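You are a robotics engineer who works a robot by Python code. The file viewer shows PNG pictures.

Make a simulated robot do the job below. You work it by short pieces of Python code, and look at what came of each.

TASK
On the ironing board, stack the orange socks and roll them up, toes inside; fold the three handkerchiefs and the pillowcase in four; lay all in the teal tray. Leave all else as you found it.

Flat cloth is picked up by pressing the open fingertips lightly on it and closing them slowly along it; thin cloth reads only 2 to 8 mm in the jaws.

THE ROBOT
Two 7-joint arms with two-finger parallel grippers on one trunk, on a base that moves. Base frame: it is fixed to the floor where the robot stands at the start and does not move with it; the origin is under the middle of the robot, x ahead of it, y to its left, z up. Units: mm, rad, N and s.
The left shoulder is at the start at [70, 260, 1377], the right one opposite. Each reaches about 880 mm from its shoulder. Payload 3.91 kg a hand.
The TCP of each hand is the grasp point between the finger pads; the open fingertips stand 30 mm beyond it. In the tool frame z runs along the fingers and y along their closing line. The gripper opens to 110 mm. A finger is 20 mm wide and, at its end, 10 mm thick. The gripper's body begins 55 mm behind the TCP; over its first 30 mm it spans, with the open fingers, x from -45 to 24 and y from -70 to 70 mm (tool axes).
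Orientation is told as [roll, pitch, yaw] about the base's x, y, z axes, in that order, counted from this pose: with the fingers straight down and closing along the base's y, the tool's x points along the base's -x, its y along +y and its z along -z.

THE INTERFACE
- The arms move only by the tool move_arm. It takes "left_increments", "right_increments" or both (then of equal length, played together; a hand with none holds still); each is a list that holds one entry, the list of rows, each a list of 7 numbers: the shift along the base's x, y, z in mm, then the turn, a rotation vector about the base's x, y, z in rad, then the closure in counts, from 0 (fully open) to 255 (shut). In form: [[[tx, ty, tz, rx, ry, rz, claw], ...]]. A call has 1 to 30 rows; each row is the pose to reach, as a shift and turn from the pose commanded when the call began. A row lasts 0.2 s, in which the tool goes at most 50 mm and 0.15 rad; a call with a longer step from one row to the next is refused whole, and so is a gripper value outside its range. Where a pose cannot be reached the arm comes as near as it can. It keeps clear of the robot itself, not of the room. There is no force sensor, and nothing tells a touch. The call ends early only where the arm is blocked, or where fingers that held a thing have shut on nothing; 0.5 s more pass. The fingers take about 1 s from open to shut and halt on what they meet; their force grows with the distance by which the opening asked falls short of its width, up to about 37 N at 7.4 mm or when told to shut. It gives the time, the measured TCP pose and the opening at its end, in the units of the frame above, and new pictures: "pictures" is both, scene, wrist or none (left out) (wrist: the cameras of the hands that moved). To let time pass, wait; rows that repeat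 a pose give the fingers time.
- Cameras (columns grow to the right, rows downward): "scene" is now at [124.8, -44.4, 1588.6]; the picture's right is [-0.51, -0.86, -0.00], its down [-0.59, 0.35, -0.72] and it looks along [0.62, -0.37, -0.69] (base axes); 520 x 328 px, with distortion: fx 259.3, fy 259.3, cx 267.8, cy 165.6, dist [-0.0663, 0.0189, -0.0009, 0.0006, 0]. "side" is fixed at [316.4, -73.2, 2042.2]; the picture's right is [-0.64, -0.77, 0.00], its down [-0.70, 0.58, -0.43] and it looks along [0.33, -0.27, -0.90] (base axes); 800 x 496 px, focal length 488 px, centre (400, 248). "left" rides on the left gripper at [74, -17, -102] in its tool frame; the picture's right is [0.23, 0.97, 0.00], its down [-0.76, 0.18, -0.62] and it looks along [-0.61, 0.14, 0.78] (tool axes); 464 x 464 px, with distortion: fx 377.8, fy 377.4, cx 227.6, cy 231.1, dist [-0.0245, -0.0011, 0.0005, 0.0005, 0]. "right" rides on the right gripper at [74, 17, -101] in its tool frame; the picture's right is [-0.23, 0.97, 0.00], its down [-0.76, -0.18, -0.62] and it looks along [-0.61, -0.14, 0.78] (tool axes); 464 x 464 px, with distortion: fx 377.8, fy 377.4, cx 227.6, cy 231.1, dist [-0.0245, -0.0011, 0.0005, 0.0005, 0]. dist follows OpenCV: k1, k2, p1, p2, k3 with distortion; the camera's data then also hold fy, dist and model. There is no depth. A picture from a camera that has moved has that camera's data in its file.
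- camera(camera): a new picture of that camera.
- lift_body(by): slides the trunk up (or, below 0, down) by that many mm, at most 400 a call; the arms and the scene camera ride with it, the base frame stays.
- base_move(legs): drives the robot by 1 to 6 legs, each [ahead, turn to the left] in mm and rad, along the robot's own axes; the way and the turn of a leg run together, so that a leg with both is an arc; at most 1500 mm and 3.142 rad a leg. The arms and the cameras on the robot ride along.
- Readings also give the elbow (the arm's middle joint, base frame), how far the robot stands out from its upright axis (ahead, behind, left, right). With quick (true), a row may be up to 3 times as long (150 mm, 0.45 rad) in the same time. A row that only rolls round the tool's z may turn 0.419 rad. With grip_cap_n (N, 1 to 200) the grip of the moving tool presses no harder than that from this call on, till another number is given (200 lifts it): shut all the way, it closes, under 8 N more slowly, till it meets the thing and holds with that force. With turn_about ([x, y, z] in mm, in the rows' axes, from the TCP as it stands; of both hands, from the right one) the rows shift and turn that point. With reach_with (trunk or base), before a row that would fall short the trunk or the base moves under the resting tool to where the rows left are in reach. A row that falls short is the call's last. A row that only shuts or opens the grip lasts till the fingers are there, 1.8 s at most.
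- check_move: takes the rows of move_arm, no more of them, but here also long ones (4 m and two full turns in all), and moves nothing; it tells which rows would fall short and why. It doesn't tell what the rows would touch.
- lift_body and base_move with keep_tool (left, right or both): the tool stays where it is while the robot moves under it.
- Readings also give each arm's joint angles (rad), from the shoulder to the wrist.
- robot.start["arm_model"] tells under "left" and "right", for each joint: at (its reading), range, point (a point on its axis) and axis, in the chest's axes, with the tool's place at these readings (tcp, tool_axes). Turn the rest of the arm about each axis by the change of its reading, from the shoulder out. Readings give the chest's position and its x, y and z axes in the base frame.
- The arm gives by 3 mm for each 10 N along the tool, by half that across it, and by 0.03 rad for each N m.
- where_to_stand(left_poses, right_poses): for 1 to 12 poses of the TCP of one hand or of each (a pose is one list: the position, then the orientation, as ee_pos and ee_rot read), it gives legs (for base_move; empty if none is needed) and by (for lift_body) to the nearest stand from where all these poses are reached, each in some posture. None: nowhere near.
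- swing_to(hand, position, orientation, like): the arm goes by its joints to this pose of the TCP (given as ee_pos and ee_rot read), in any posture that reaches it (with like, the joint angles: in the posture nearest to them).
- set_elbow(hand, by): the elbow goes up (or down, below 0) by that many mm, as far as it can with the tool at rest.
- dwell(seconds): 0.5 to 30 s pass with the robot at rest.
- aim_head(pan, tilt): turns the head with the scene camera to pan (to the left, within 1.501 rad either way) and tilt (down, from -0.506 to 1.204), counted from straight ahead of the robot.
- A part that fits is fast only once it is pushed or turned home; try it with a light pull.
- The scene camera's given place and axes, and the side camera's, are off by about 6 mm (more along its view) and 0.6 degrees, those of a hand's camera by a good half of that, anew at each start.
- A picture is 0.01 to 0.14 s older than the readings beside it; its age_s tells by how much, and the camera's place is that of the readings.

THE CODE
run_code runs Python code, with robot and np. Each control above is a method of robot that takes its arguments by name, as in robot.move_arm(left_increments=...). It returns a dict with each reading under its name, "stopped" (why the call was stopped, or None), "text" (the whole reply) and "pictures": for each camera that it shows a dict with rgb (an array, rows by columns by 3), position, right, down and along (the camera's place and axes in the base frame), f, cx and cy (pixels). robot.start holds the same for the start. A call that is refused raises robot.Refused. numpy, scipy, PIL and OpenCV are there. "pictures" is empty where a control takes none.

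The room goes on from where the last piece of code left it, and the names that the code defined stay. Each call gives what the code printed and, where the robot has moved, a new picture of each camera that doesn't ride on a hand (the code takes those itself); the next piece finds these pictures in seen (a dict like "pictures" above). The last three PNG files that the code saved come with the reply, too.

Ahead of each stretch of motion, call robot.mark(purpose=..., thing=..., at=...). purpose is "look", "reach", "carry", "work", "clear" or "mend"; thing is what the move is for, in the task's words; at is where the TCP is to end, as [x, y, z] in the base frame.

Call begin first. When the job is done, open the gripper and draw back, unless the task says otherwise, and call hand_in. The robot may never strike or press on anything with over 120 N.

Request:
begin()

```text
The code runs in /workdir/runs/start0.
time_s: 0.0
left_ee_pos: [385.6, -32.5, 1525.4]
left_ee_rot: [0.0, 0.0, 0.0]
left_gripper_width: 109.9
left_joint angles: [2.892, -0.145, -2.178, 1.45, -0.719, 1.382, -2.885]
left_elbow: [179.0, 180.0, 1732.0]
right_ee_pos: [374.6, -440.1, 1477.6]
right_ee_rot: [0.002, -0.005, 0.0]
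right_gripper_width: 109.9
right_joint angles: [-0.068, 2.56, 0.347, 1.782, -1.461, 0.997, 2.07]
right_elbow: [121.0, -459.0, 1696.0]
trunk travel left (down, up): [-887.0, 53.0]
robot x, y, heading: [-1.1, 1.1, -0.004]
stands out: [430.0, 280.0, 320.0, 540.0]
chest position: [0.1, -0.3, 1377.0]
chest axes: [[1.0, 0.0, -0.0001], [0.0, 1.0, 0.0002], [0.0001, -0.0002, 1.0]]
head pan, tilt: [-0.532, 0.761]
at 0 s; pictures: scene, side
```

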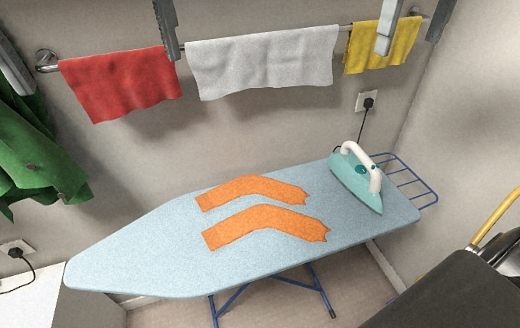

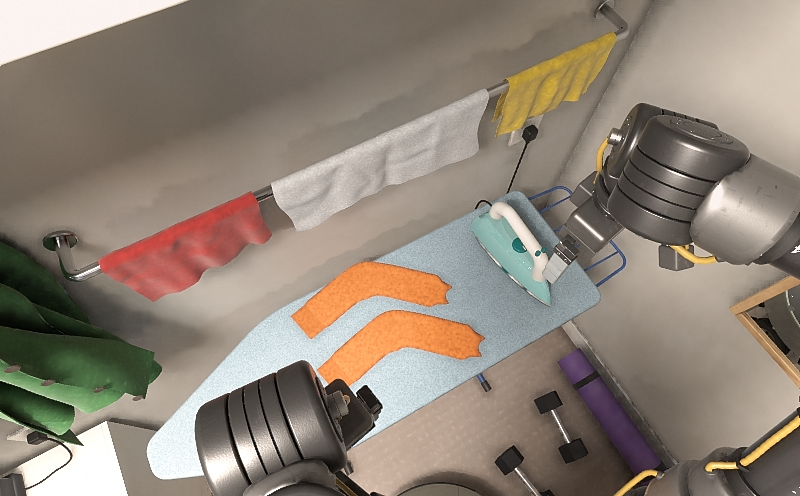

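```python
import numpy as np, cv2, os
from PIL import Image
print(os.getcwd())
s=robot.start
for k,v in s.items():
    if k not in ('pictures','text'): print(k,v)
for k,p in s['pictures'].items():
    print(k,{a:b for a,b in p.items() if a!='rgb'})
def save(p,name,sc=2,crop=None):
    im=p['rgb'] if isinstance(p,dict) else p
    if crop: im=im[crop[1]:crop[3],crop[0]:crop[2]]
    im=cv2.resize(np.ascontiguousarray(im),None,fx=sc,fy=sc,interpolation=cv2.INTER_CUBIC)
    Image.fromarray(im).save(name)
save(s['pictures']['scene'],'a.png',3)
save(s['pictures']['side'],'b.png',2)
```

```text
/workdir/runs/start0
stopped None
time_s 0.0
left_ee_pos [385.6, -32.5, 1525.4]
left_ee_rot [0.0, 0.0, 0.0]
left_gripper_width 109.9
left_joint angles [2.892, -0.145, -2.178, 1.45, -0.719, 1.382, -2.885]
left_elbow [179.0, 180.0, 1732.0]
right_ee_pos [374.6, -440.1, 1477.6]
right_ee_rot [0.002, -0.005, 0.0]
right_gripper_width 109.9
right_joint angles [-0.068, 2.56, 0.347, 1.782, -1.461, 0.997, 2.07]
right_elbow [121.0, -459.0, 1696.0]
trunk travel left (down, up) [-887.0, 53.0]
robot x, y, heading [-1.1, 1.1, -0.004]
stands out [430.0, 280.0, 320.0, 540.0]
chest position [0.1, -0.3, 1377.0]
chest axes [[1.0, 0.0, -0.0001], [0.0, 1.0, 0.0002], [0.0001, -0.0002, 1.0]]
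head pan, tilt [-0.532, 0.761]
arm_model {'left': {'at': [2.89149, -0.14556, -2.1773, 1.45107, -0.71855, 1.383, -2.8852], 'range': [[-1.15192, 2.96706], [-0.40143, 2.56563], [-2.56563, 2.56563], [0.03491, 2.51327], [-1.46608, 1.46608], [-2.00713, 2.00713], [-3.00197, 3.00197]], 'point': [[69.9, 188.1, 0.0], [69.9, 260.4, 0.0], [97.6, 244.0, 108.9], [178.7, 180.4, 354.8], [311.6, -12.4, 352.8], [385.2, -31.7, 338.4], [385.2, -31.7, 283.4]], 'axis': [[0.0, -1.0, 0.0002], [-0.9689, 0.0001, 0.2475], [-0.2448, 0.1449, -0.9587], [0.8165, 0.564, -0.1233], [-0.1806, 0.0467, -0.9824], [0.2536, 0.9673, -0.0007], [0.0, 0.0007, 1.0]], 'slides': [False, False, False, False, False, False, False], 'tcp': [385.2, -31.8, 148.4], 'tool_axes': [[-1.0, 0.0, 0.0], [0.0, 1.0, -0.0007], [0.0, -0.0007, -1.0]]}, 'right': {'at': [-0.06859, 2.55953, 0.34802, 1.78128, -1.46067, 0.99658, 2.06909], 'range': [[-1.15192, 2.96706], [-0.40143, 2.56563], [-2.56563, 2.56563], [0.03491, 2.51327], [-1.46608, 1.46608], [-2.00713, 2.00713], [-3.00197, 3.00197]], 'point': [[69.9, -187.5, 0.1], [69.9, -259.9, 0.1], [76.3, -322.3, 94.8], [121.0, -459.0, 319.3], [341.9, -382.5, 332.8], [373.2, -439.7, 290.8], [373.5, -439.6, 235.8]], 'axis': [[0.0, -1.0, 0.0002], [-0.9977, 0.0, 0.0685], [0.0572, -0.5495, 0.8335], [-0.3048, 0.7854, 0.5387], [0.2546, -0.4779, 0.8407], [0.8787, 0.4774, 0.0053], [0.0056, 0.0007, -1.0]], 'slides': [False, False, False, False, False, False, False], 'tcp': [374.2, -439.5, 100.8], 'tool_axes': [[-1.0, 0.0006, -0.0056], [0.0006, 1.0, 0.0007], [0.0056, 0.0007, -1.0]]}}
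scene {'position': array([ 124.8,  -44.4, 1588.6]), 'right': array([-5.078e-01, -8.615e-01, -1.000e-04]), 'down': array([-0.5939,  0.3502, -0.7243]), 'along': array([ 0.6241, -0.3677, -0.6894]), 'f': 259.3, 'cx': 267.8, 'cy': 165.6, 'fy': 259.3, 'dist': array([-0.0663,  0.0189, -0.0009,  0.0006,  0.    ]), 'model': 'radial', 'age_s': 0.023}
right {'position': array([ 299.6, -422.3, 1578. ]), 'right': array([0.2277, 0.9737, 0.0024]), 'down': array([ 0.7585, -0.1789,  0.6266]), 'along': array([ 0.6107, -0.1408, -0.7793]), 'f': 377.8, 'cx': 227.6, 'cy': 231.1, 'fy': 377.4, 'dist': array([-0.0245, -0.0011,  0.0005,  0.0005,  0.    ]), 'model': 'radial', 'age_s': 0.02}
left {'position': array([ 311.3,  -49.5, 1627.6]), 'right': array([-2.273e-01,  9.739e-01, -2.000e-04]), 'down': array([0.7621, 0.178 , 0.6225]), 'along': array([ 0.6063,  0.1413, -0.7826]), 'f': 377.8, 'cx': 227.6, 'cy': 231.1, 'fy': 377.4, 'dist': array([-0.0245, -0.0011,  0.0005,  0.0005,  0.    ]), 'model': 'radial', 'age_s': 0.049}
side {'position': array([ 316.4,  -73.2, 2042.2]), 'right': array([-0.6374, -0.7705,  0.    ]), 'down': array([-0.6965,  0.5761, -0.4277]), 'along': array([ 0.3296, -0.2726, -0.9039]), 'f': 487.5, 'cx': 400.0, 'cy': 248.0, 'age_s': 0.018}
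at 0 s; pictures: a.png, b.png
```

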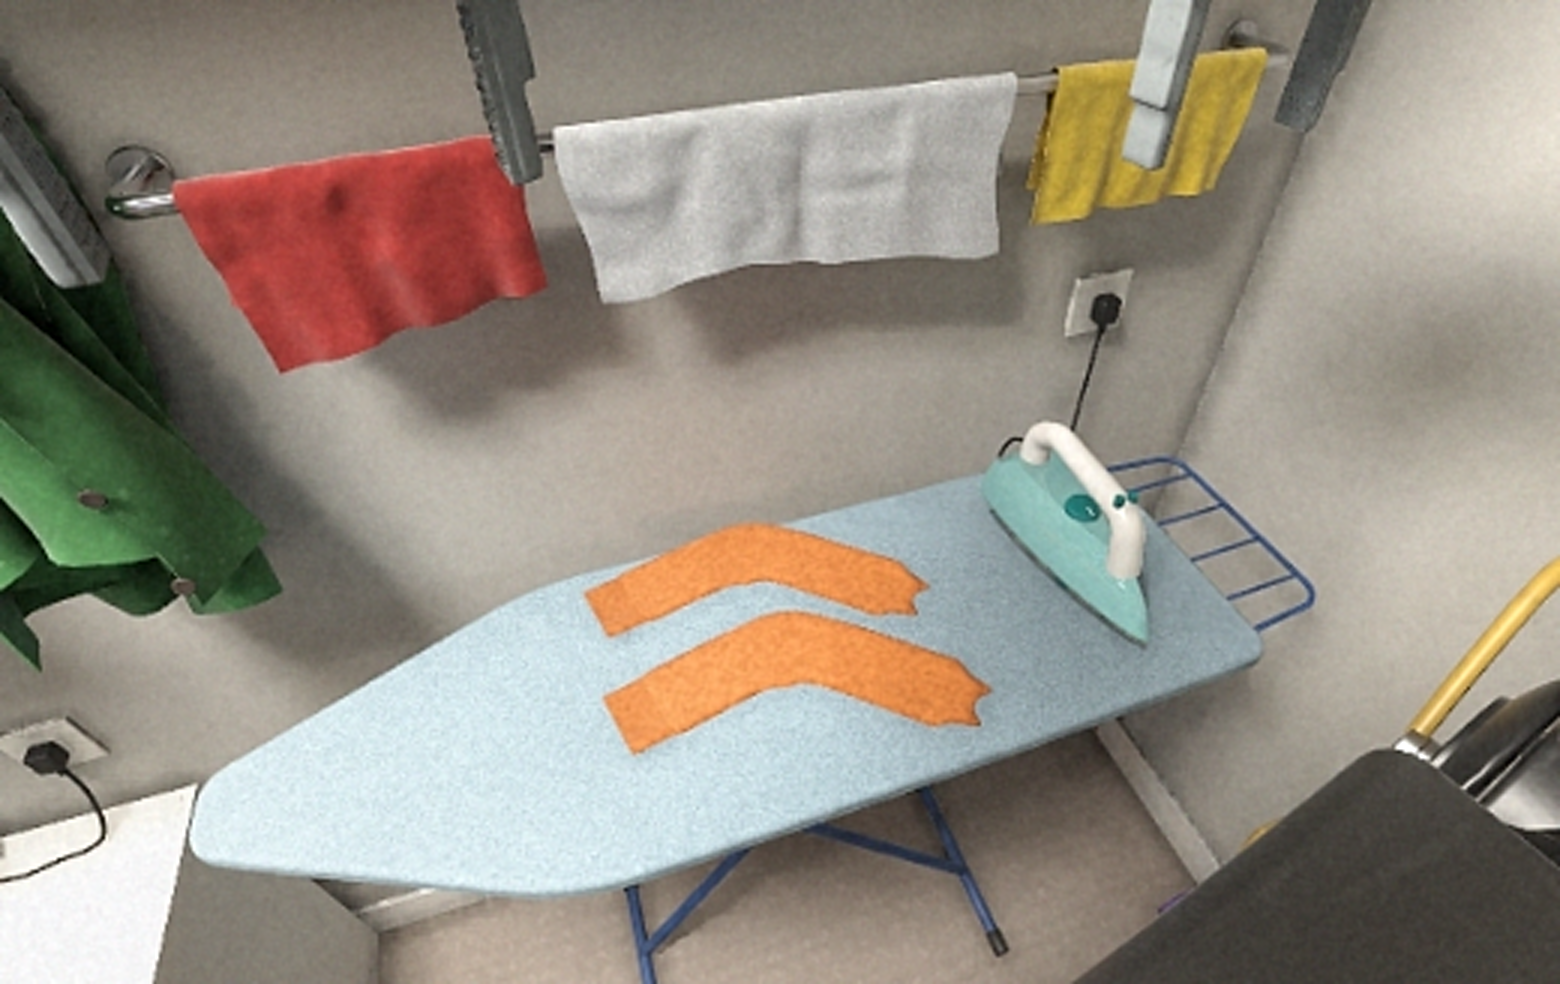

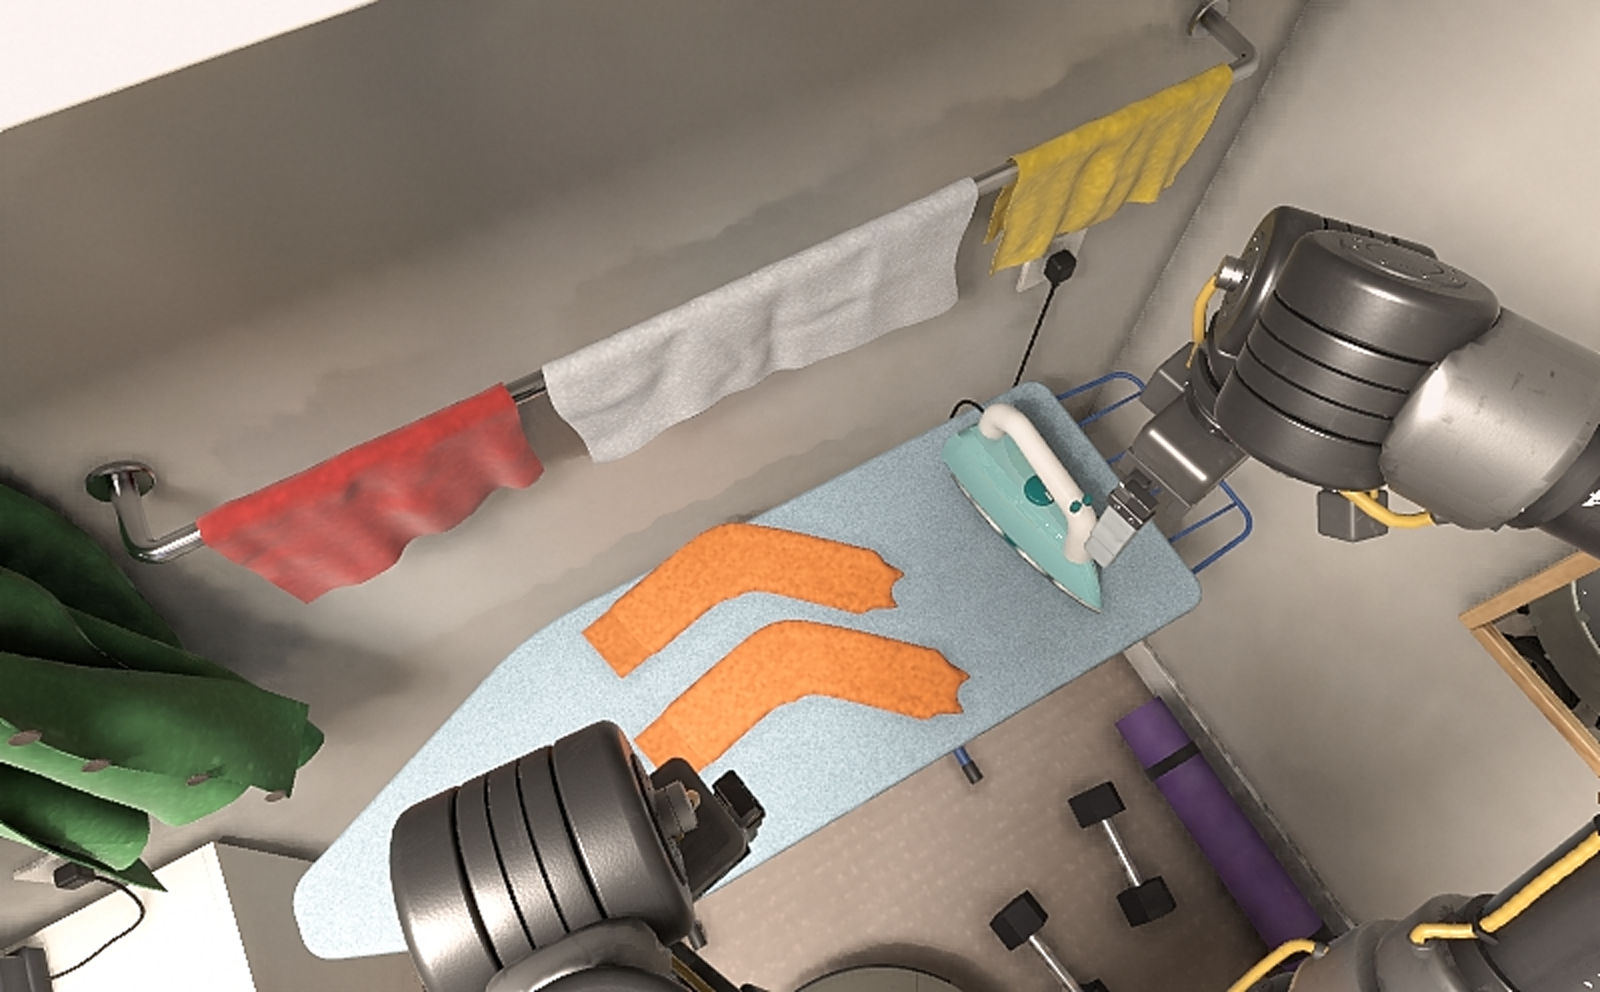

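```python
save(s['pictures']['left'],'a.png',2)
save(s['pictures']['right'],'b.png',2)
P0=dict(s['pictures'])
```

```text
at 0 s; pictures: a.png, b.png
```

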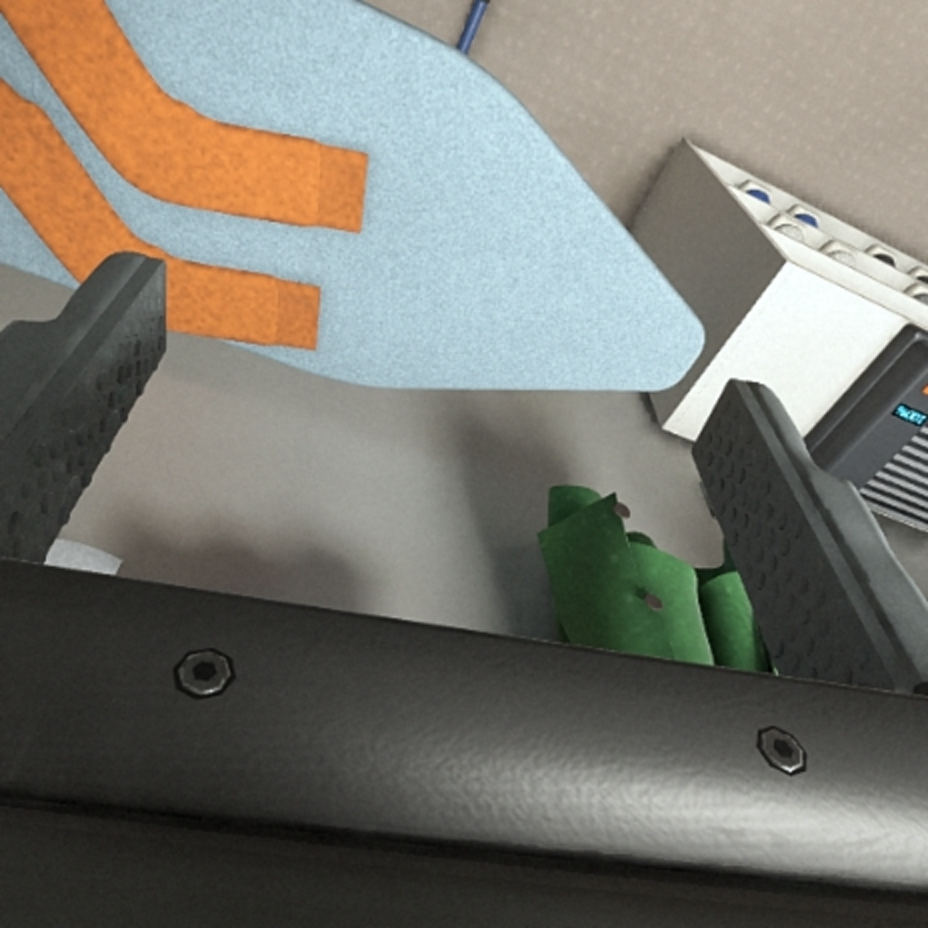

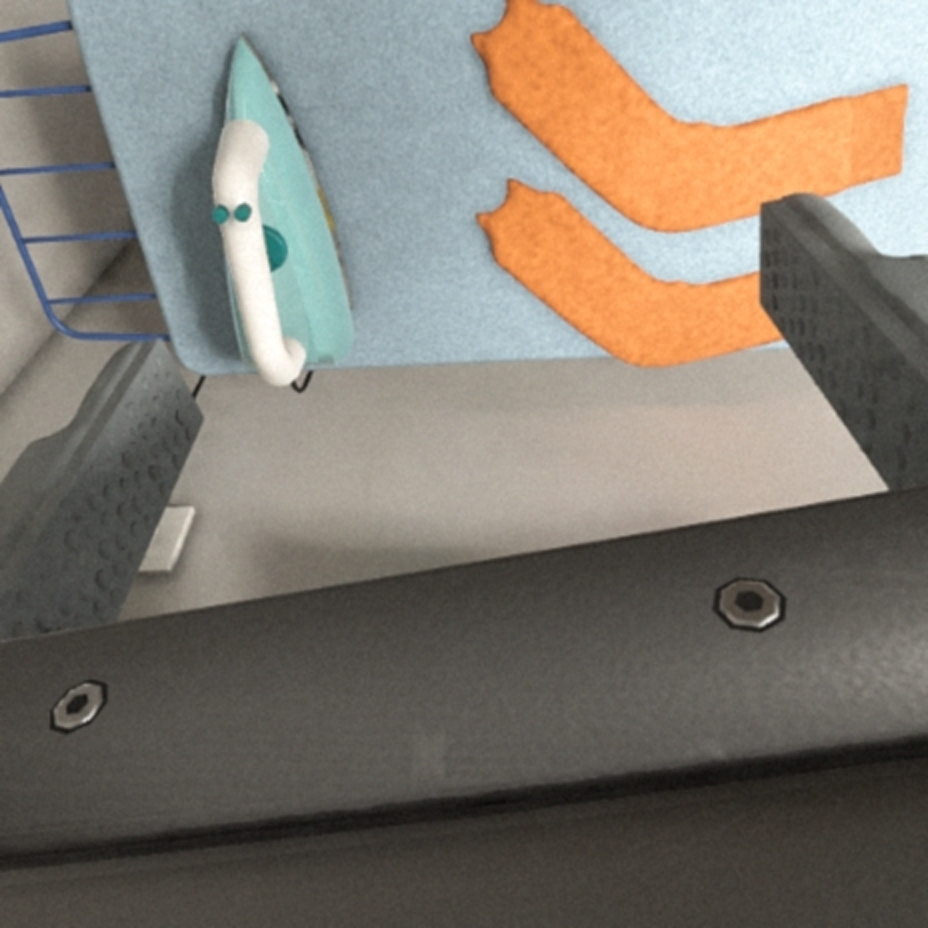

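```python
robot.mark(purpose="look", thing="teal tray", at=[385.6,-32.5,1525.4])
r=robot.aim_head(pan=1.15, tilt=0.6)
print(r['text'])
PL=r['pictures']['scene']
save(PL,'a.png',3)
```

```text
time_s: 2.1
left_ee_pos: [385.6, -32.5, 1525.4]
left_ee_rot: [0.0, 0.0, 0.0]
left_gripper_width: 109.9
left_joint angles: [2.892, -0.145, -2.178, 1.45, -0.719, 1.382, -2.885]
left_elbow: [179.0, 180.0, 1732.0]
right_ee_pos: [374.6, -440.1, 1477.6]
right_ee_rot: [0.002, -0.005, 0.0]
right_gripper_width: 109.9
right_joint angles: [-0.068, 2.56, 0.347, 1.782, -1.461, 0.997, 2.07]
right_elbow: [121.0, -459.0, 1696.0]
trunk travel left (down, up): [-887.0, 53.0]
robot x, y, heading: [-1.1, 1.1, -0.004]
stands out: [430.0, 280.0, 320.0, 540.0]
chest position: [0.2, -0.3, 1377.0]
chest axes: [[1.0, 0.0, -0.0001], [0.0, 1.0, 0.0002], [0.0001, -0.0002, 1.0]]
head pan, tilt: [1.148, 0.602]
at 2 s; pictures: scene, side, a.png
```

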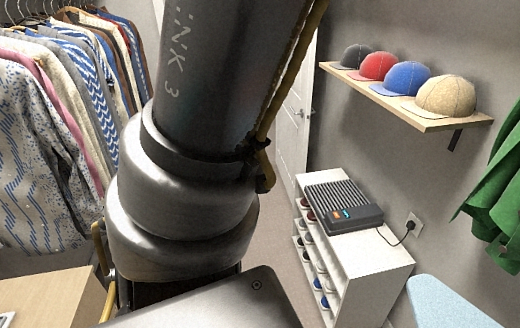

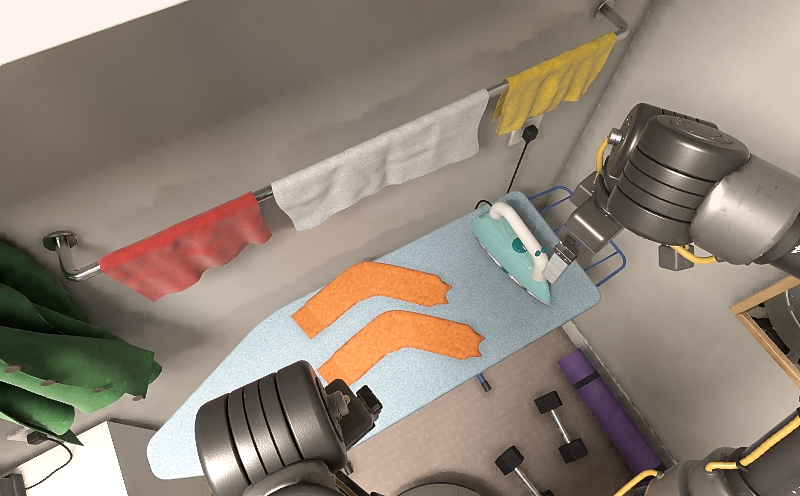

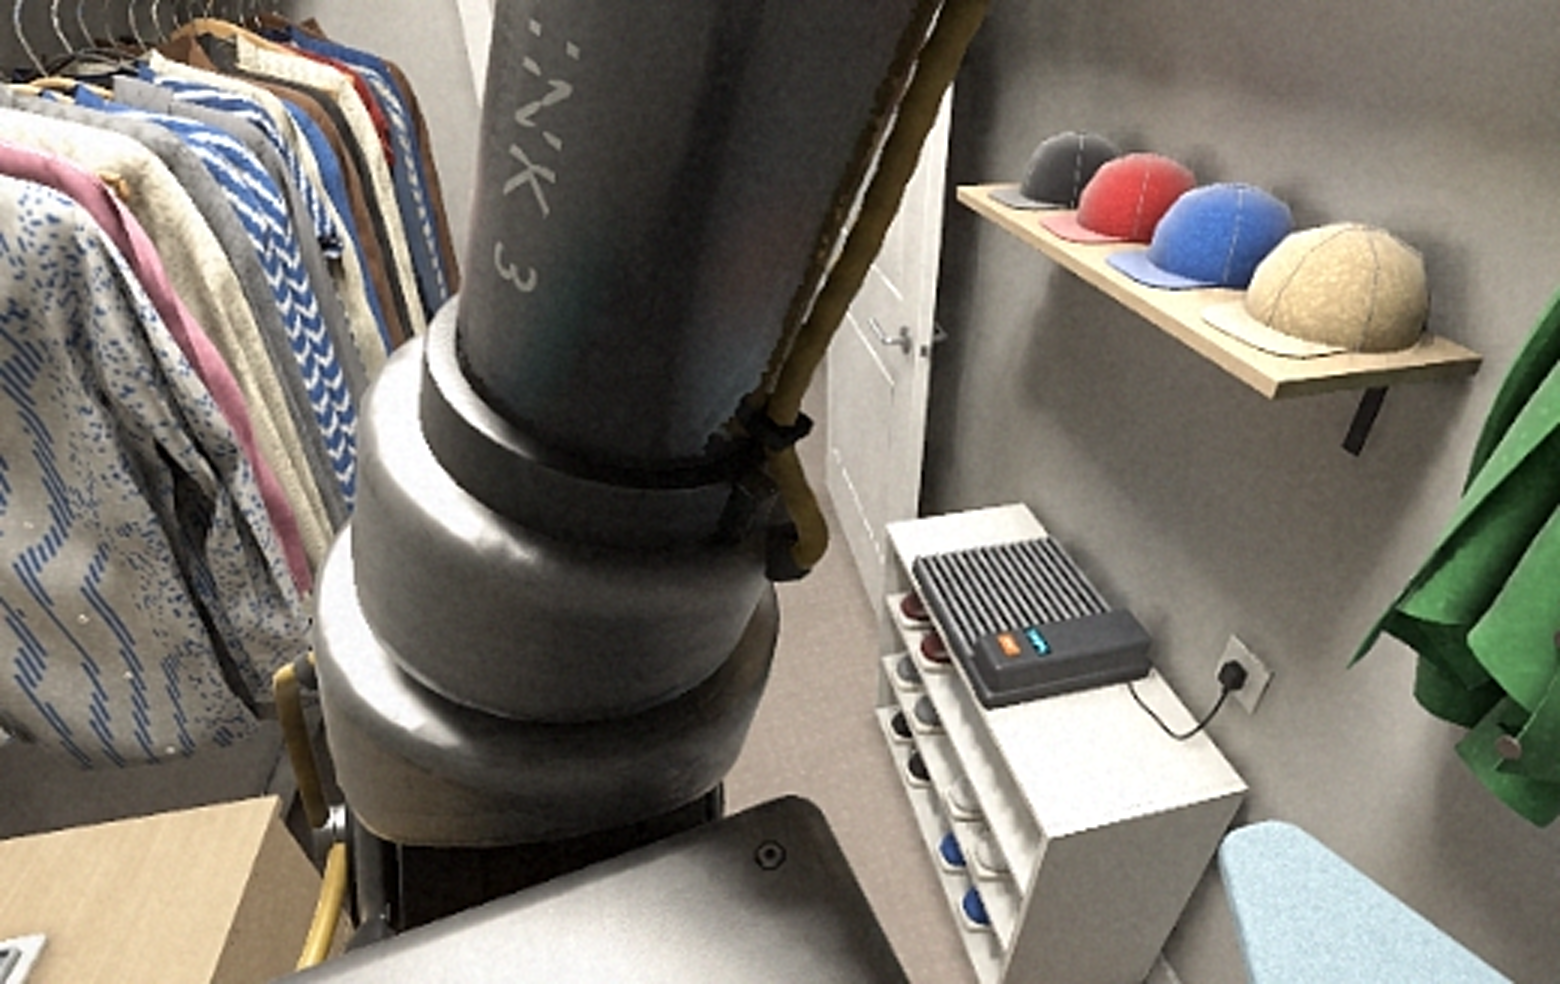

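```python
r=robot.aim_head(pan=1.5, tilt=0.75)
PL2=r['pictures']['scene']
print({a:b for a,b in PL2.items() if a!='rgb'})
save(PL2,'a.png',3)
```

```text
{'position': array([  56.4,   86.6, 1589.5]), 'right': array([ 9.975e-01, -7.070e-02, -2.000e-04]), 'down': array([-0.0483, -0.6796, -0.732 ]), 'along': array([ 0.0516,  0.7302, -0.6813]), 'f': 259.3, 'cx': 267.8, 'cy': 165.6, 'fy': 259.3, 'dist': array([-0.0663,  0.0189, -0.0009,  0.0006,  0.    ]), 'model': 'radial', 'age_s': 0.023}
at 3 s; pictures: scene, side, a.png
```

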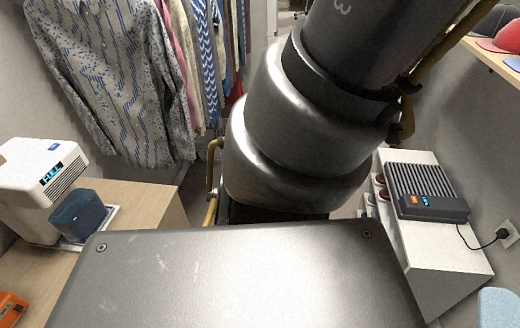

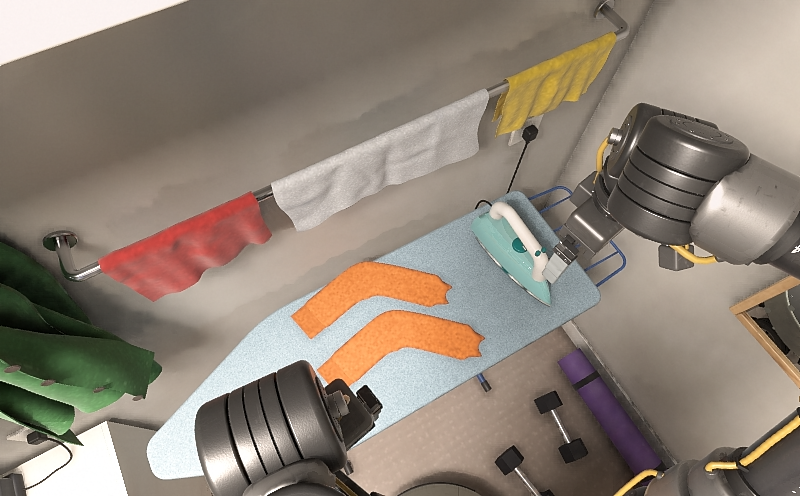

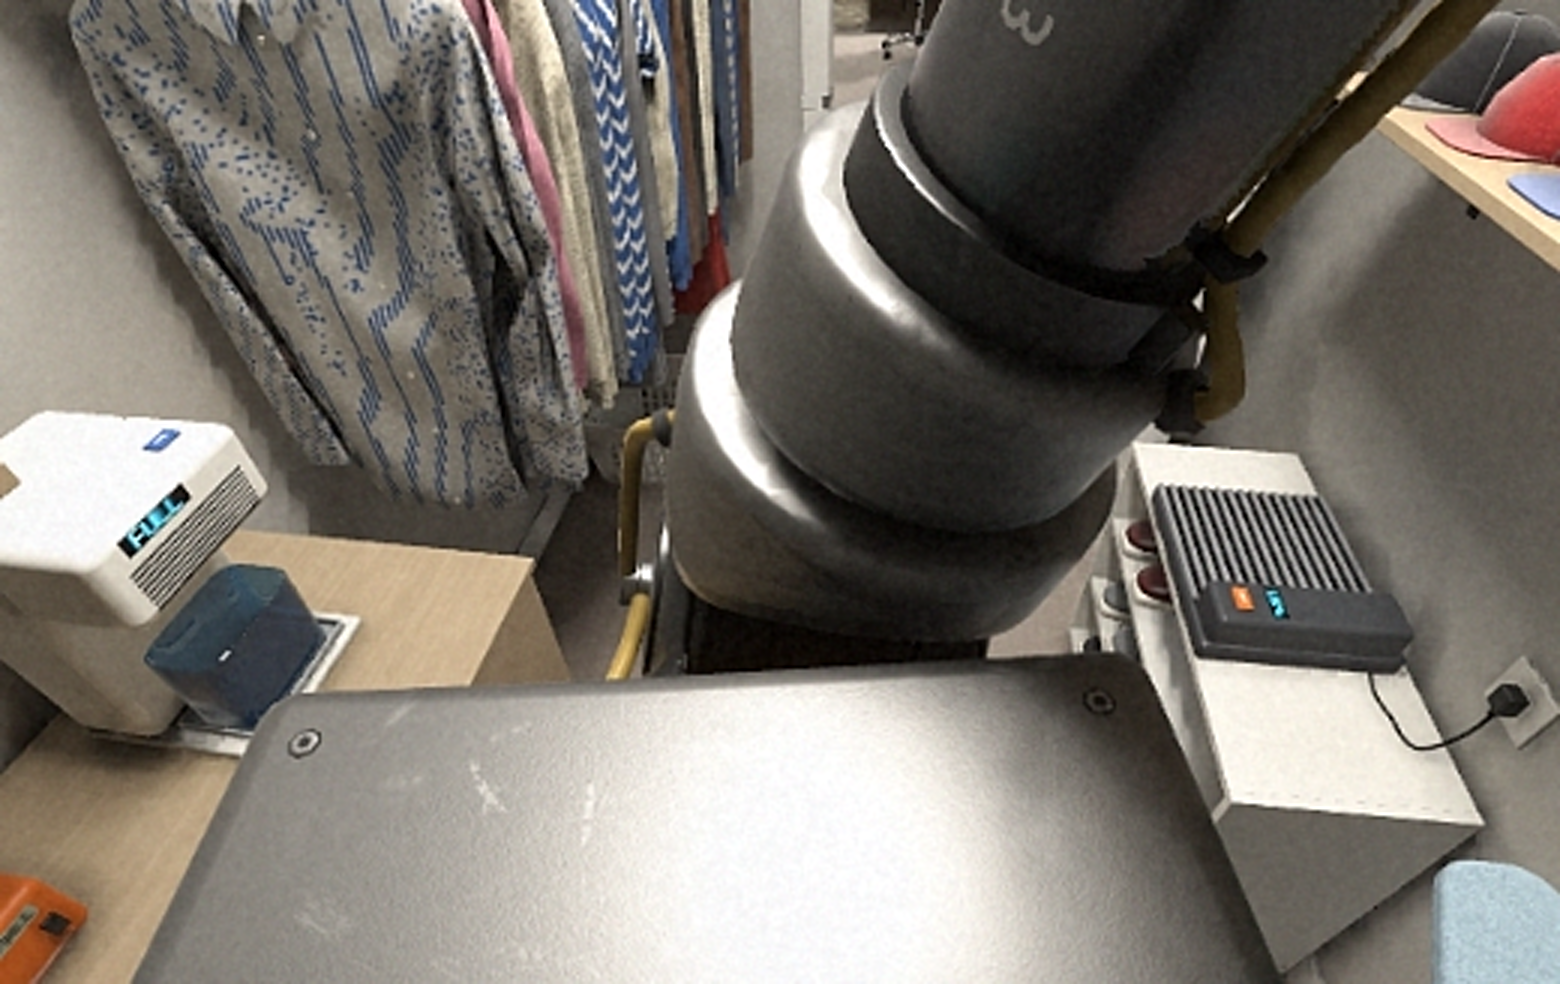

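```python
r=robot.aim_head(pan=-1.5, tilt=0.6)
PR=r['pictures']['scene']
print({a:b for a,b in PR.items() if a!='rgb'})
save(PR,'a.png',3)
```

```text
{'position': array([  56.8,  -93.4, 1603. ]), 'right': array([-9.974e-01, -7.150e-02,  1.000e-04]), 'down': array([-0.0405,  0.5635, -0.8251]), 'along': array([ 0.059, -0.823, -0.565]), 'f': 259.3, 'cx': 267.8, 'cy': 165.6, 'fy': 259.3, 'dist': array([-0.0663,  0.0189, -0.0009,  0.0006,  0.    ]), 'model': 'radial', 'age_s': 0.037}
at 6 s; pictures: scene, side, a.png
```

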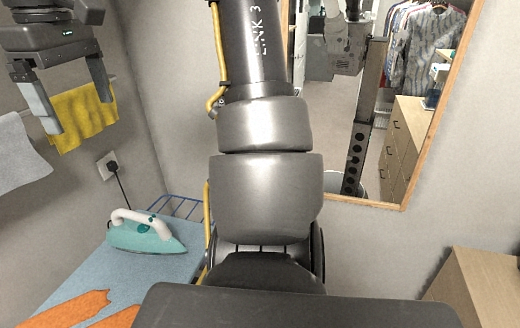

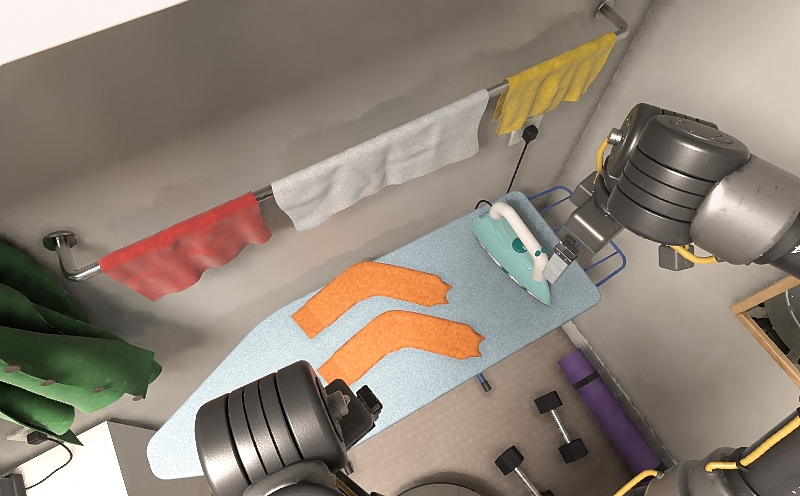

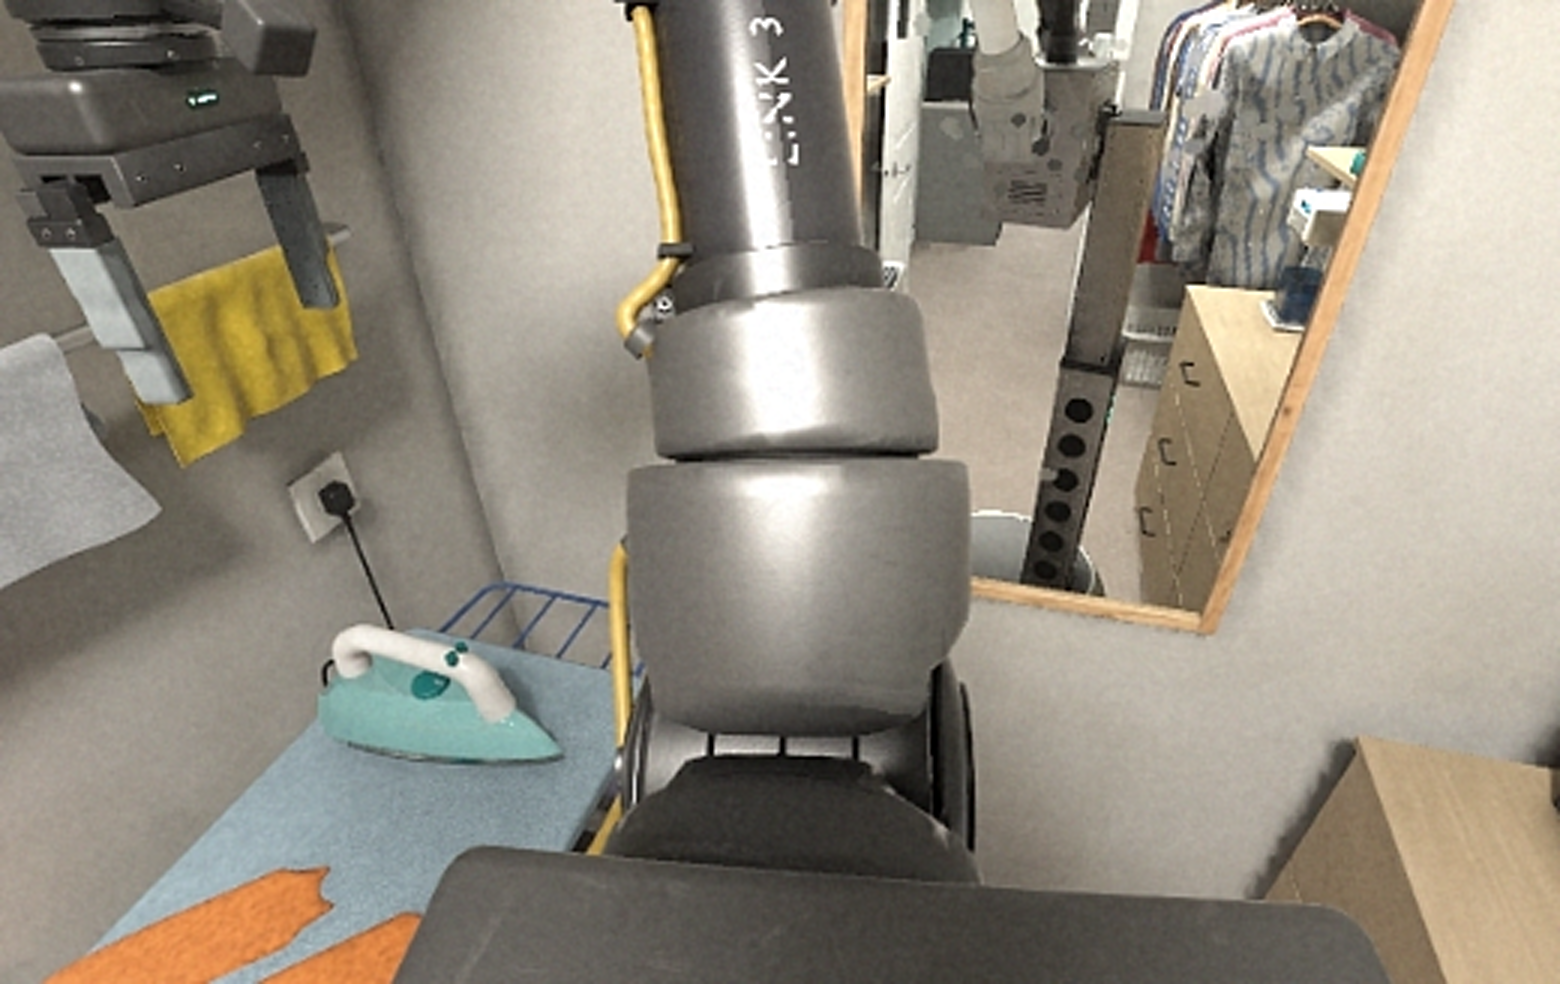

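```python
def ray(p,uv):
    f=p['f']; fy=p.get('fy',f)
    K=np.array([[f,0,p['cx']],[0,fy,p['cy']],[0,0,1.]])
    d=np.array(p.get('dist',np.zeros(5)),float)
    n=cv2.undistortPointsIter(np.array([[uv]],float),K,d,None,None,(cv2.TERM_CRITERIA_COUNT|cv2.TERM_CRITERIA_EPS,50,1e-9))[0,0]
    v=np.array(p['right'])*n[0]+np.array(p['down'])*n[1]+np.array(p['along'])
    return np.array(p['position'],float),v/np.linalg.norm(v)
def onz(p,uv,z):
    o,v=ray(p,uv); return o+v*(z-o[2])/v[2]
def onplane(p,uv,pt,n):
    o,v=ray(p,uv); return o+v*np.dot(np.array(pt)-o,n)/np.dot(v,n)
def proj(p,X):
    X=np.atleast_2d(np.array(X,float))-np.array(p['position'])
    c=np.stack([X@p['right'],X@p['down'],X@p['along']],1)
    f=p['f']; fy=p.get('fy',f)
    K=np.array([[f,0,p['cx']],[0,fy,p['cy']],[0,0,1.]])
    d=np.array(p.get('dist',np.zeros(5)),float)
    return cv2.projectPoints(c,np.zeros(3),np.zeros(3),K,d)[0][:,0]
def tri(*obs):
    A=np.zeros((3,3));b=np.zeros(3);rs=[]
    for p,uv in obs:
        o,v=ray(p,uv);M=np.eye(3)-np.outer(v,v);A+=M;b+=M@o;rs.append((o,M))
    X=np.linalg.solve(A,b)
    return X.round(1),[round(float(np.linalg.norm(M@(X-o))),1) for o,M in rs]
def u(x,y,sc,off=(0,0)): return ((x+.5)/sc-.5+off[0],(y+.5)/sc-.5+off[1])
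S,D,L,R=P0['scene'],P0['side'],P0['left'],P0['right']
print('far cuff a',tri((S,u(585,594,3)),(D,u(583,633,2)),(L,u(316,349,2))))
print('far cuff b',tri((S,u(609,637,3)),(D,u(623,679,2)),(L,u(320,287,2))))
print('near cuff a',tri((S,u(604,699,3)),(D,u(635,739,2)),(L,u(361,232,2)),(R,u(900,173,2))))
print('near cuff b',tri((S,u(635,755,3)),(L,u(368,154,2)),(R,u(907,85,2))))
print('far toe',tri((S,u(929,586,3)),(D,u(904,574,2)),(R,u(476,216,2)),(PR,u(328,868,3))))
print('far toe2',tri((S,u(917,613,3)),(D,u(897,606,2)),(R,u(510,179,2)),(PR,u(333,905,3))))
print('near toe',tri((S,u(992,689,3)),(D,u(970,678,2)),(R,u(471,36,2))))
print('iron tip',tri((S,u(1145,643,3)),(D,u(1100,611,2)),(R,u(243,37,2)),(PR,u(563,757,3))))
print('red top l',tri((S,u(174,182,3)),(D,u(198,520,2))))
print('red bot l',tri((S,u(281,373,3)),(D,u(308,603,2))))
print('red bot r',tri((S,u(547,288,3)),(D,u(543,470,2))))
print('white top l',tri((S,u(555,129,3)),(D,u(543,368,2))))
print('white top r',tri((S,u(1015,73,3)),(D,u(974,179,2)),(PR,u(48,336,3))))
print('white bot l',tri((S,u(603,303,3)),(D,u(594,462,2))))
print('white bot r',tri((S,u(998,255,3)),(D,u(957,305,2)),(PR,u(161,511,3))))
print('yel top l',tri((S,u(1058,67,3)),(D,u(1014,157,2))))
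print('yel top r',tri((S,u(1265,49,3)),(D,u(1230,66,2))))
print('yel bot l',tri((S,u(1034,224,3)),(D,u(992,274,2)),(PR,u(183,468,3))))
print('rail mount l',tri((S,u(140,178,3)),(D,u(120,480,2))))
print('rail mount r',tri((S,u(1243,35,3)),(D,u(1208,17,2))))
print('plug',tri((S,u(1106,308,3)),(D,u(1060,266,2)),(PR,u(337,497,3))))
print('dresser corner', tri((PL,u(277,797,3)),(PL2,u(533,560,3))))
```

```text
far cuff a (array([ 773.2, -107.6,  864.4]), [11.0, 9.9, 2.3])
far cuff b (array([ 690.3, -111. ,  873.9]), [9.3, 8.8, 2.0])
near cuff a (array([614.7, -77.3, 879.8]), [10.1, 8.3, 4.4, 7.0])
near cuff b (array([530.5, -85.1, 891.7]), [5.9, 7.7, 3.9])
far toe (array([ 564.4, -464.7,  876.3]), [9.2, 11.7, 3.4, 4.4])
far toe2 (array([ 537.1, -427.5,  879.1]), [8.6, 11.7, 4.2, 5.1])
near toe (array([ 414.1, -433.1,  885.6]), [8.2, 10.6, 3.3])
iron tip (array([ 370.3, -617.1,  881.7]), [9.7, 11.3, 1.9, 5.9])
red top l (array([ 824.8,   76.9, 1384.6]), [6.2, 6.2])
red bot l (array([ 811.1,   73.3, 1225.1]), [7.7, 7.7])
red bot r (array([ 769.3, -154.8, 1257.8]), [7.2, 7.2])
white top l (array([ 772.3, -191.5, 1385.1]), [6.0, 6.0])
white top r (array([ 693.4, -596.8, 1383.7]), [8.2, 9.7, 6.4])
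white bot l (array([ 758.8, -198.3, 1235.3]), [7.5, 7.5])
white bot r (array([ 679.5, -598.3, 1212.7]), [7.9, 10.6, 3.9])
yel top l (array([ 683.7, -634.1, 1392. ]), [9.2, 9.2])
yel top r (array([ 632.5, -867. , 1394.3]), [10.1, 10.1])
yel bot l (array([ 673. , -634.9, 1239.2]), [9.5, 9.7, 4.7])
rail mount l (array([ 907.5,  111.7, 1368.2]), [6.9, 6.9])
rail mount r (array([ 689.3, -907.7, 1391.3]), [12.1, 12.1])
plug (array([ 700.5, -829.3, 1071. ]), [11.0, 15.1, 7.3])
dresser corner (array([-248.5,  789.9,  845.5]), [0.3, 0.3])
at 6 s; pictures: none, as the robot has not moved
```

```python
from scipy.spatial.transform import Rotation as Rot
from scipy.optimize import least_squares
def adj(p,x):
    # x: translation and rotation in the camera's own axes
    A=np.stack([p['right'],p['down'],p['along']],1).astype(float)
    U,_,Vt=np.linalg.svd(A);A=U@Vt
    B=A@Rot.from_rotvec(x[3:6]).as_matrix()
    q=dict(p);q['position']=np.array(p['position'])+A@x[:3];q['right'],q['down'],q['along']=B.T
    return q
OBS=[ # (on_board, [(camname,pic,uv)])
(1,[('scene',S,u(585,594,3)),('side',D,u(583,633,2)),('left',L,u(316,349,2))]),
(1,[('scene',S,u(609,637,3)),('side',D,u(623,679,2)),('left',L,u(320,287,2))]),
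(1,[('scene',S,u(604,699,3)),('side',D,u(635,739,2)),('left',L,u(361,232,2)),('right',R,u(900,173,2))]),
(1,[('scene',S,u(635,755,3)),('left',L,u(368,154,2)),('right',R,u(907,85,2))]),
(1,[('scene',S,u(929,586,3)),('side',D,u(904,574,2)),('right',R,u(476,216,2)),('scene',PR,u(328,868,3))]),
(1,[('scene',S,u(917,613,3)),('side',D,u(897,606,2)),('right',R,u(510,179,2)),('scene',PR,u(333,905,3))]),
(1,[('scene',S,u(992,689,3)),('side',D,u(970,678,2)),('right',R,u(471,36,2))]),
(0,[('scene',S,u(1145,643,3)),('side',D,u(1100,611,2)),('right',R,u(243,37,2)),('scene',PR,u(563,757,3))]),
(0,[('scene',S,u(174,182,3)),('side',D,u(198,520,2))]),
(0,[('scene',S,u(281,373,3)),('side',D,u(308,603,2))]),
(0,[('scene',S,u(547,288,3)),('side',D,u(543,470,2))]),
(0,[('scene',S,u(555,129,3)),('side',D,u(543,368,2))]),
(0,[('scene',S,u(603,303,3)),('side',D,u(594,462,2))]),
(0,[('scene',S,u(998,255,3)),('side',D,u(957,305,2)),('scene',PR,u(161,511,3))]),
(0,[('scene',S,u(1034,224,3)),('side',D,u(992,274,2)),('scene',PR,u(183,468,3))]),
(0,[('scene',S,u(1106,308,3)),('side',D,u(1060,266,2)),('scene',PR,u(337,497,3))]),
(0,[('scene',S,u(1120,501,3)),('side',D,u(1076,507,2)),('right',R,u(243,212,2)),('scene',PR,u(452,659,3))]),
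(0,[('scene',S,u(1133,497,3)),('side',D,u(1087,501,2)),('right',R,u(220,214,2)),('scene',PR,u(461,648,3))]),
(0,[('scene',S,u(182,587,3)),('side',D,u(276,797,2)),('left',L,u(622,510,2)),('scene',PL,u(1509,747,3))]),
(0,[('scene',S,u(93,499,3)),('side',D,u(199,779,2)),('left',L,u(653,602,2))]),
(0,[('side',D,u(216,842,2)),('left',L,u(662,430,2)),('scene',PL,u(1247,790,3)),('scene',PL2,u(1483,823,3))]),
(0,[('left',L,u(785,260,2)),('scene',PL,u(1047,838,3)),('scene',PL2,u(1227,803,3))]),
]
CN=['scene','side','left','right']
def bundle(OBS,zprior=None):
    X0=np.array([tri(*[(p,uv) for _,p,uv in o])[0] for _,o in OBS])
    def res(v):
        c=v[:24].reshape(4,6); zb=v[24]; X=v[25:].reshape(-1,3); r=[]
        for i,n in enumerate(CN):
            k=1 if i<2 else .55
            r+=list(c[i,:3]/(np.array([4,4,6])*k))+list(c[i,3:]/(0.007*k))
        for (b,o),x in zip(OBS,X):
            if b: r.append((x[2]-zb)/1.0)
            for n,p,uv in o: r+=list((proj(adj(p,c[CN.index(n)]),x)[0]-uv)/0.7)
        if zprior: r.append((zb-zprior)/0.7)
        return np.array(r)
    v0=np.r_[np.zeros(24),880,X0.ravel()]
    o=least_squares(res,v0,loss='soft_l1',x_scale=np.r_[np.tile([1,1,1,.002,.002,.002],4),np.ones(1+X0.size)])
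    cov=np.linalg.inv(o.jac.T@o.jac)
    print('cost',o.cost,'n',len(o.fun),'zb',o.x[24],'+-',cov[24,24]**.5)
    return {n:o.x[6*i:6*i+6] for i,n in enumerate(CN)},o.x[24],o.x[25:].reshape(-1,3)
CAL,ZB,XS=bundle(OBS)
np.set_printoptions(suppress=True,precision=4,linewidth=150)
for n in CN: print(n,CAL[n])
print(XS.round(1))
def cal(n,p): return adj(p,CAL[n])
def ortho(p,z,xr,yr,res=1.0,grid=50,th=0.0):
    # top view in a frame turned by th: up = +x, left = +y
    xs=np.arange(xr[1],xr[0],-res); ys=np.arange(yr[1],yr[0],-res)
    Y,X=np.meshgrid(ys,xs)
    c,s_=np.cos(th),np.sin(th)
    W=np.stack([c*X-s_*Y,s_*X+c*Y,np.full(X.shape,z)],-1)-p['position']
    zc=W@p['along']; a=(W@p['right'])/zc; b=(W@p['down'])/zc
    k=np.array(p.get('dist',np.zeros(5))); r2=a*a+b*b; g=1+k[0]*r2+k[1]*r2*r2
    a2=a*g+2*k[2]*a*b+k[3]*(r2+2*a*a); b2=b*g+k[2]*(r2+2*b*b)+2*k[3]*a*b
    mu=(a2*p['f']+p['cx']); mv=(b2*p.get('fy',p['f'])+p['cy']); mu[(zc<=0)|(r2>3)]=-9
    im=cv2.remap(np.ascontiguousarray(p['rgb']),mu.astype(np.float32),mv.astype(np.float32),cv2.INTER_CUBIC)
    if grid:
        ov=im.copy()
        for x in np.arange(np.ceil(xr[0]/grid)*grid,xr[1],grid):
            r=int(round((xr[1]-x)/res)); cv2.line(ov,(0,r),(im.shape[1],r),(0,0,0),1)
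        for y in np.arange(np.ceil(yr[0]/grid)*grid,yr[1],grid):
            r=int(round((yr[1]-y)/res)); cv2.line(ov,(r,0),(r,im.shape[0]),(0,0,0),1)
        im=cv2.addWeighted(im,.72,ov,.28,0)
        for x in np.arange(np.ceil(xr[0]/grid)*grid,xr[1],grid):
            r=int(round((xr[1]-x)/res)); cv2.putText(im,str(int(x)),(2,r-2),0,.42,(255,0,0),1,cv2.LINE_AA)
        for y in np.arange(np.ceil(yr[0]/grid)*grid,yr[1],grid):
            r=int(round((yr[1]-y)/res)); cv2.putText(im,str(int(y)),(r+2,12),0,.42,(255,0,0),1,cv2.LINE_AA)
    return im
TH=-0.2
Image.fromarray(ortho(cal('scene',S),ZB,(300,900),(-850,550),1,50,TH)).save('a.png')
Image.fromarray(ortho(cal('side',D),ZB,(300,900),(-850,550),1,50,TH)).save('b.png')
Image.fromarray(np.hstack([ortho(cal('side',D),0,(-300,1100),(-1100,500),2,100,TH),ortho(cal('scene',S),0,(-300,1100),(-1100,500),2,100,TH)])).save('c.png')
```

```text
cost 12.533494992070178 n 169 zb 883.4373533428848 +- 7.479577276919336
scene [ 0.0135 -1.6388  2.4218 -0.0011 -0.0129  0.002 ]
side [ 1.0034 -0.287   3.4567  0.0005  0.0061  0.0022]
left [ 0.4413 -0.3723 -0.9671  0.0021  0.0003  0.0003]
right [ 1.0214  1.2875  4.5128 -0.0058 -0.0001  0.0023]
[[ 761.7 -105.6  883.3]
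 [ 684.8 -109.8  883.5]
 [ 615.2  -77.5  883.3]
 [ 537.5  -81.5  883.7]
 [ 567.1 -461.5  883.3]
 [ 540.7 -425.1  883.5]
 [ 418.7 -433.5  883.4]
 [ 375.7 -614.2  885.2]
 [ 815.8   74.2 1390.9]
 [ 801.9   71.1 1234.4]
 [ 763.6 -153.7 1263.6]
 [ 767.2 -190.6 1388.6]
 [ 753.7 -196.6 1240.8]
 [ 677.  -589.9 1219.8]
 [ 671.  -626.9 1245.5]
 [ 699.8 -817.9 1078.5]
 [ 471.2 -623.2 1020.3]
 [ 468.9 -640.5 1019.1]
 [ 721.4  201.7 1120.1]
 [ 732.9  214.7 1215.9]
 [ 935.3  441.3  630.2]
 [ 630.6  508.8  608.7]]
at 6 s; pictures: a.png, b.png, c.png
```

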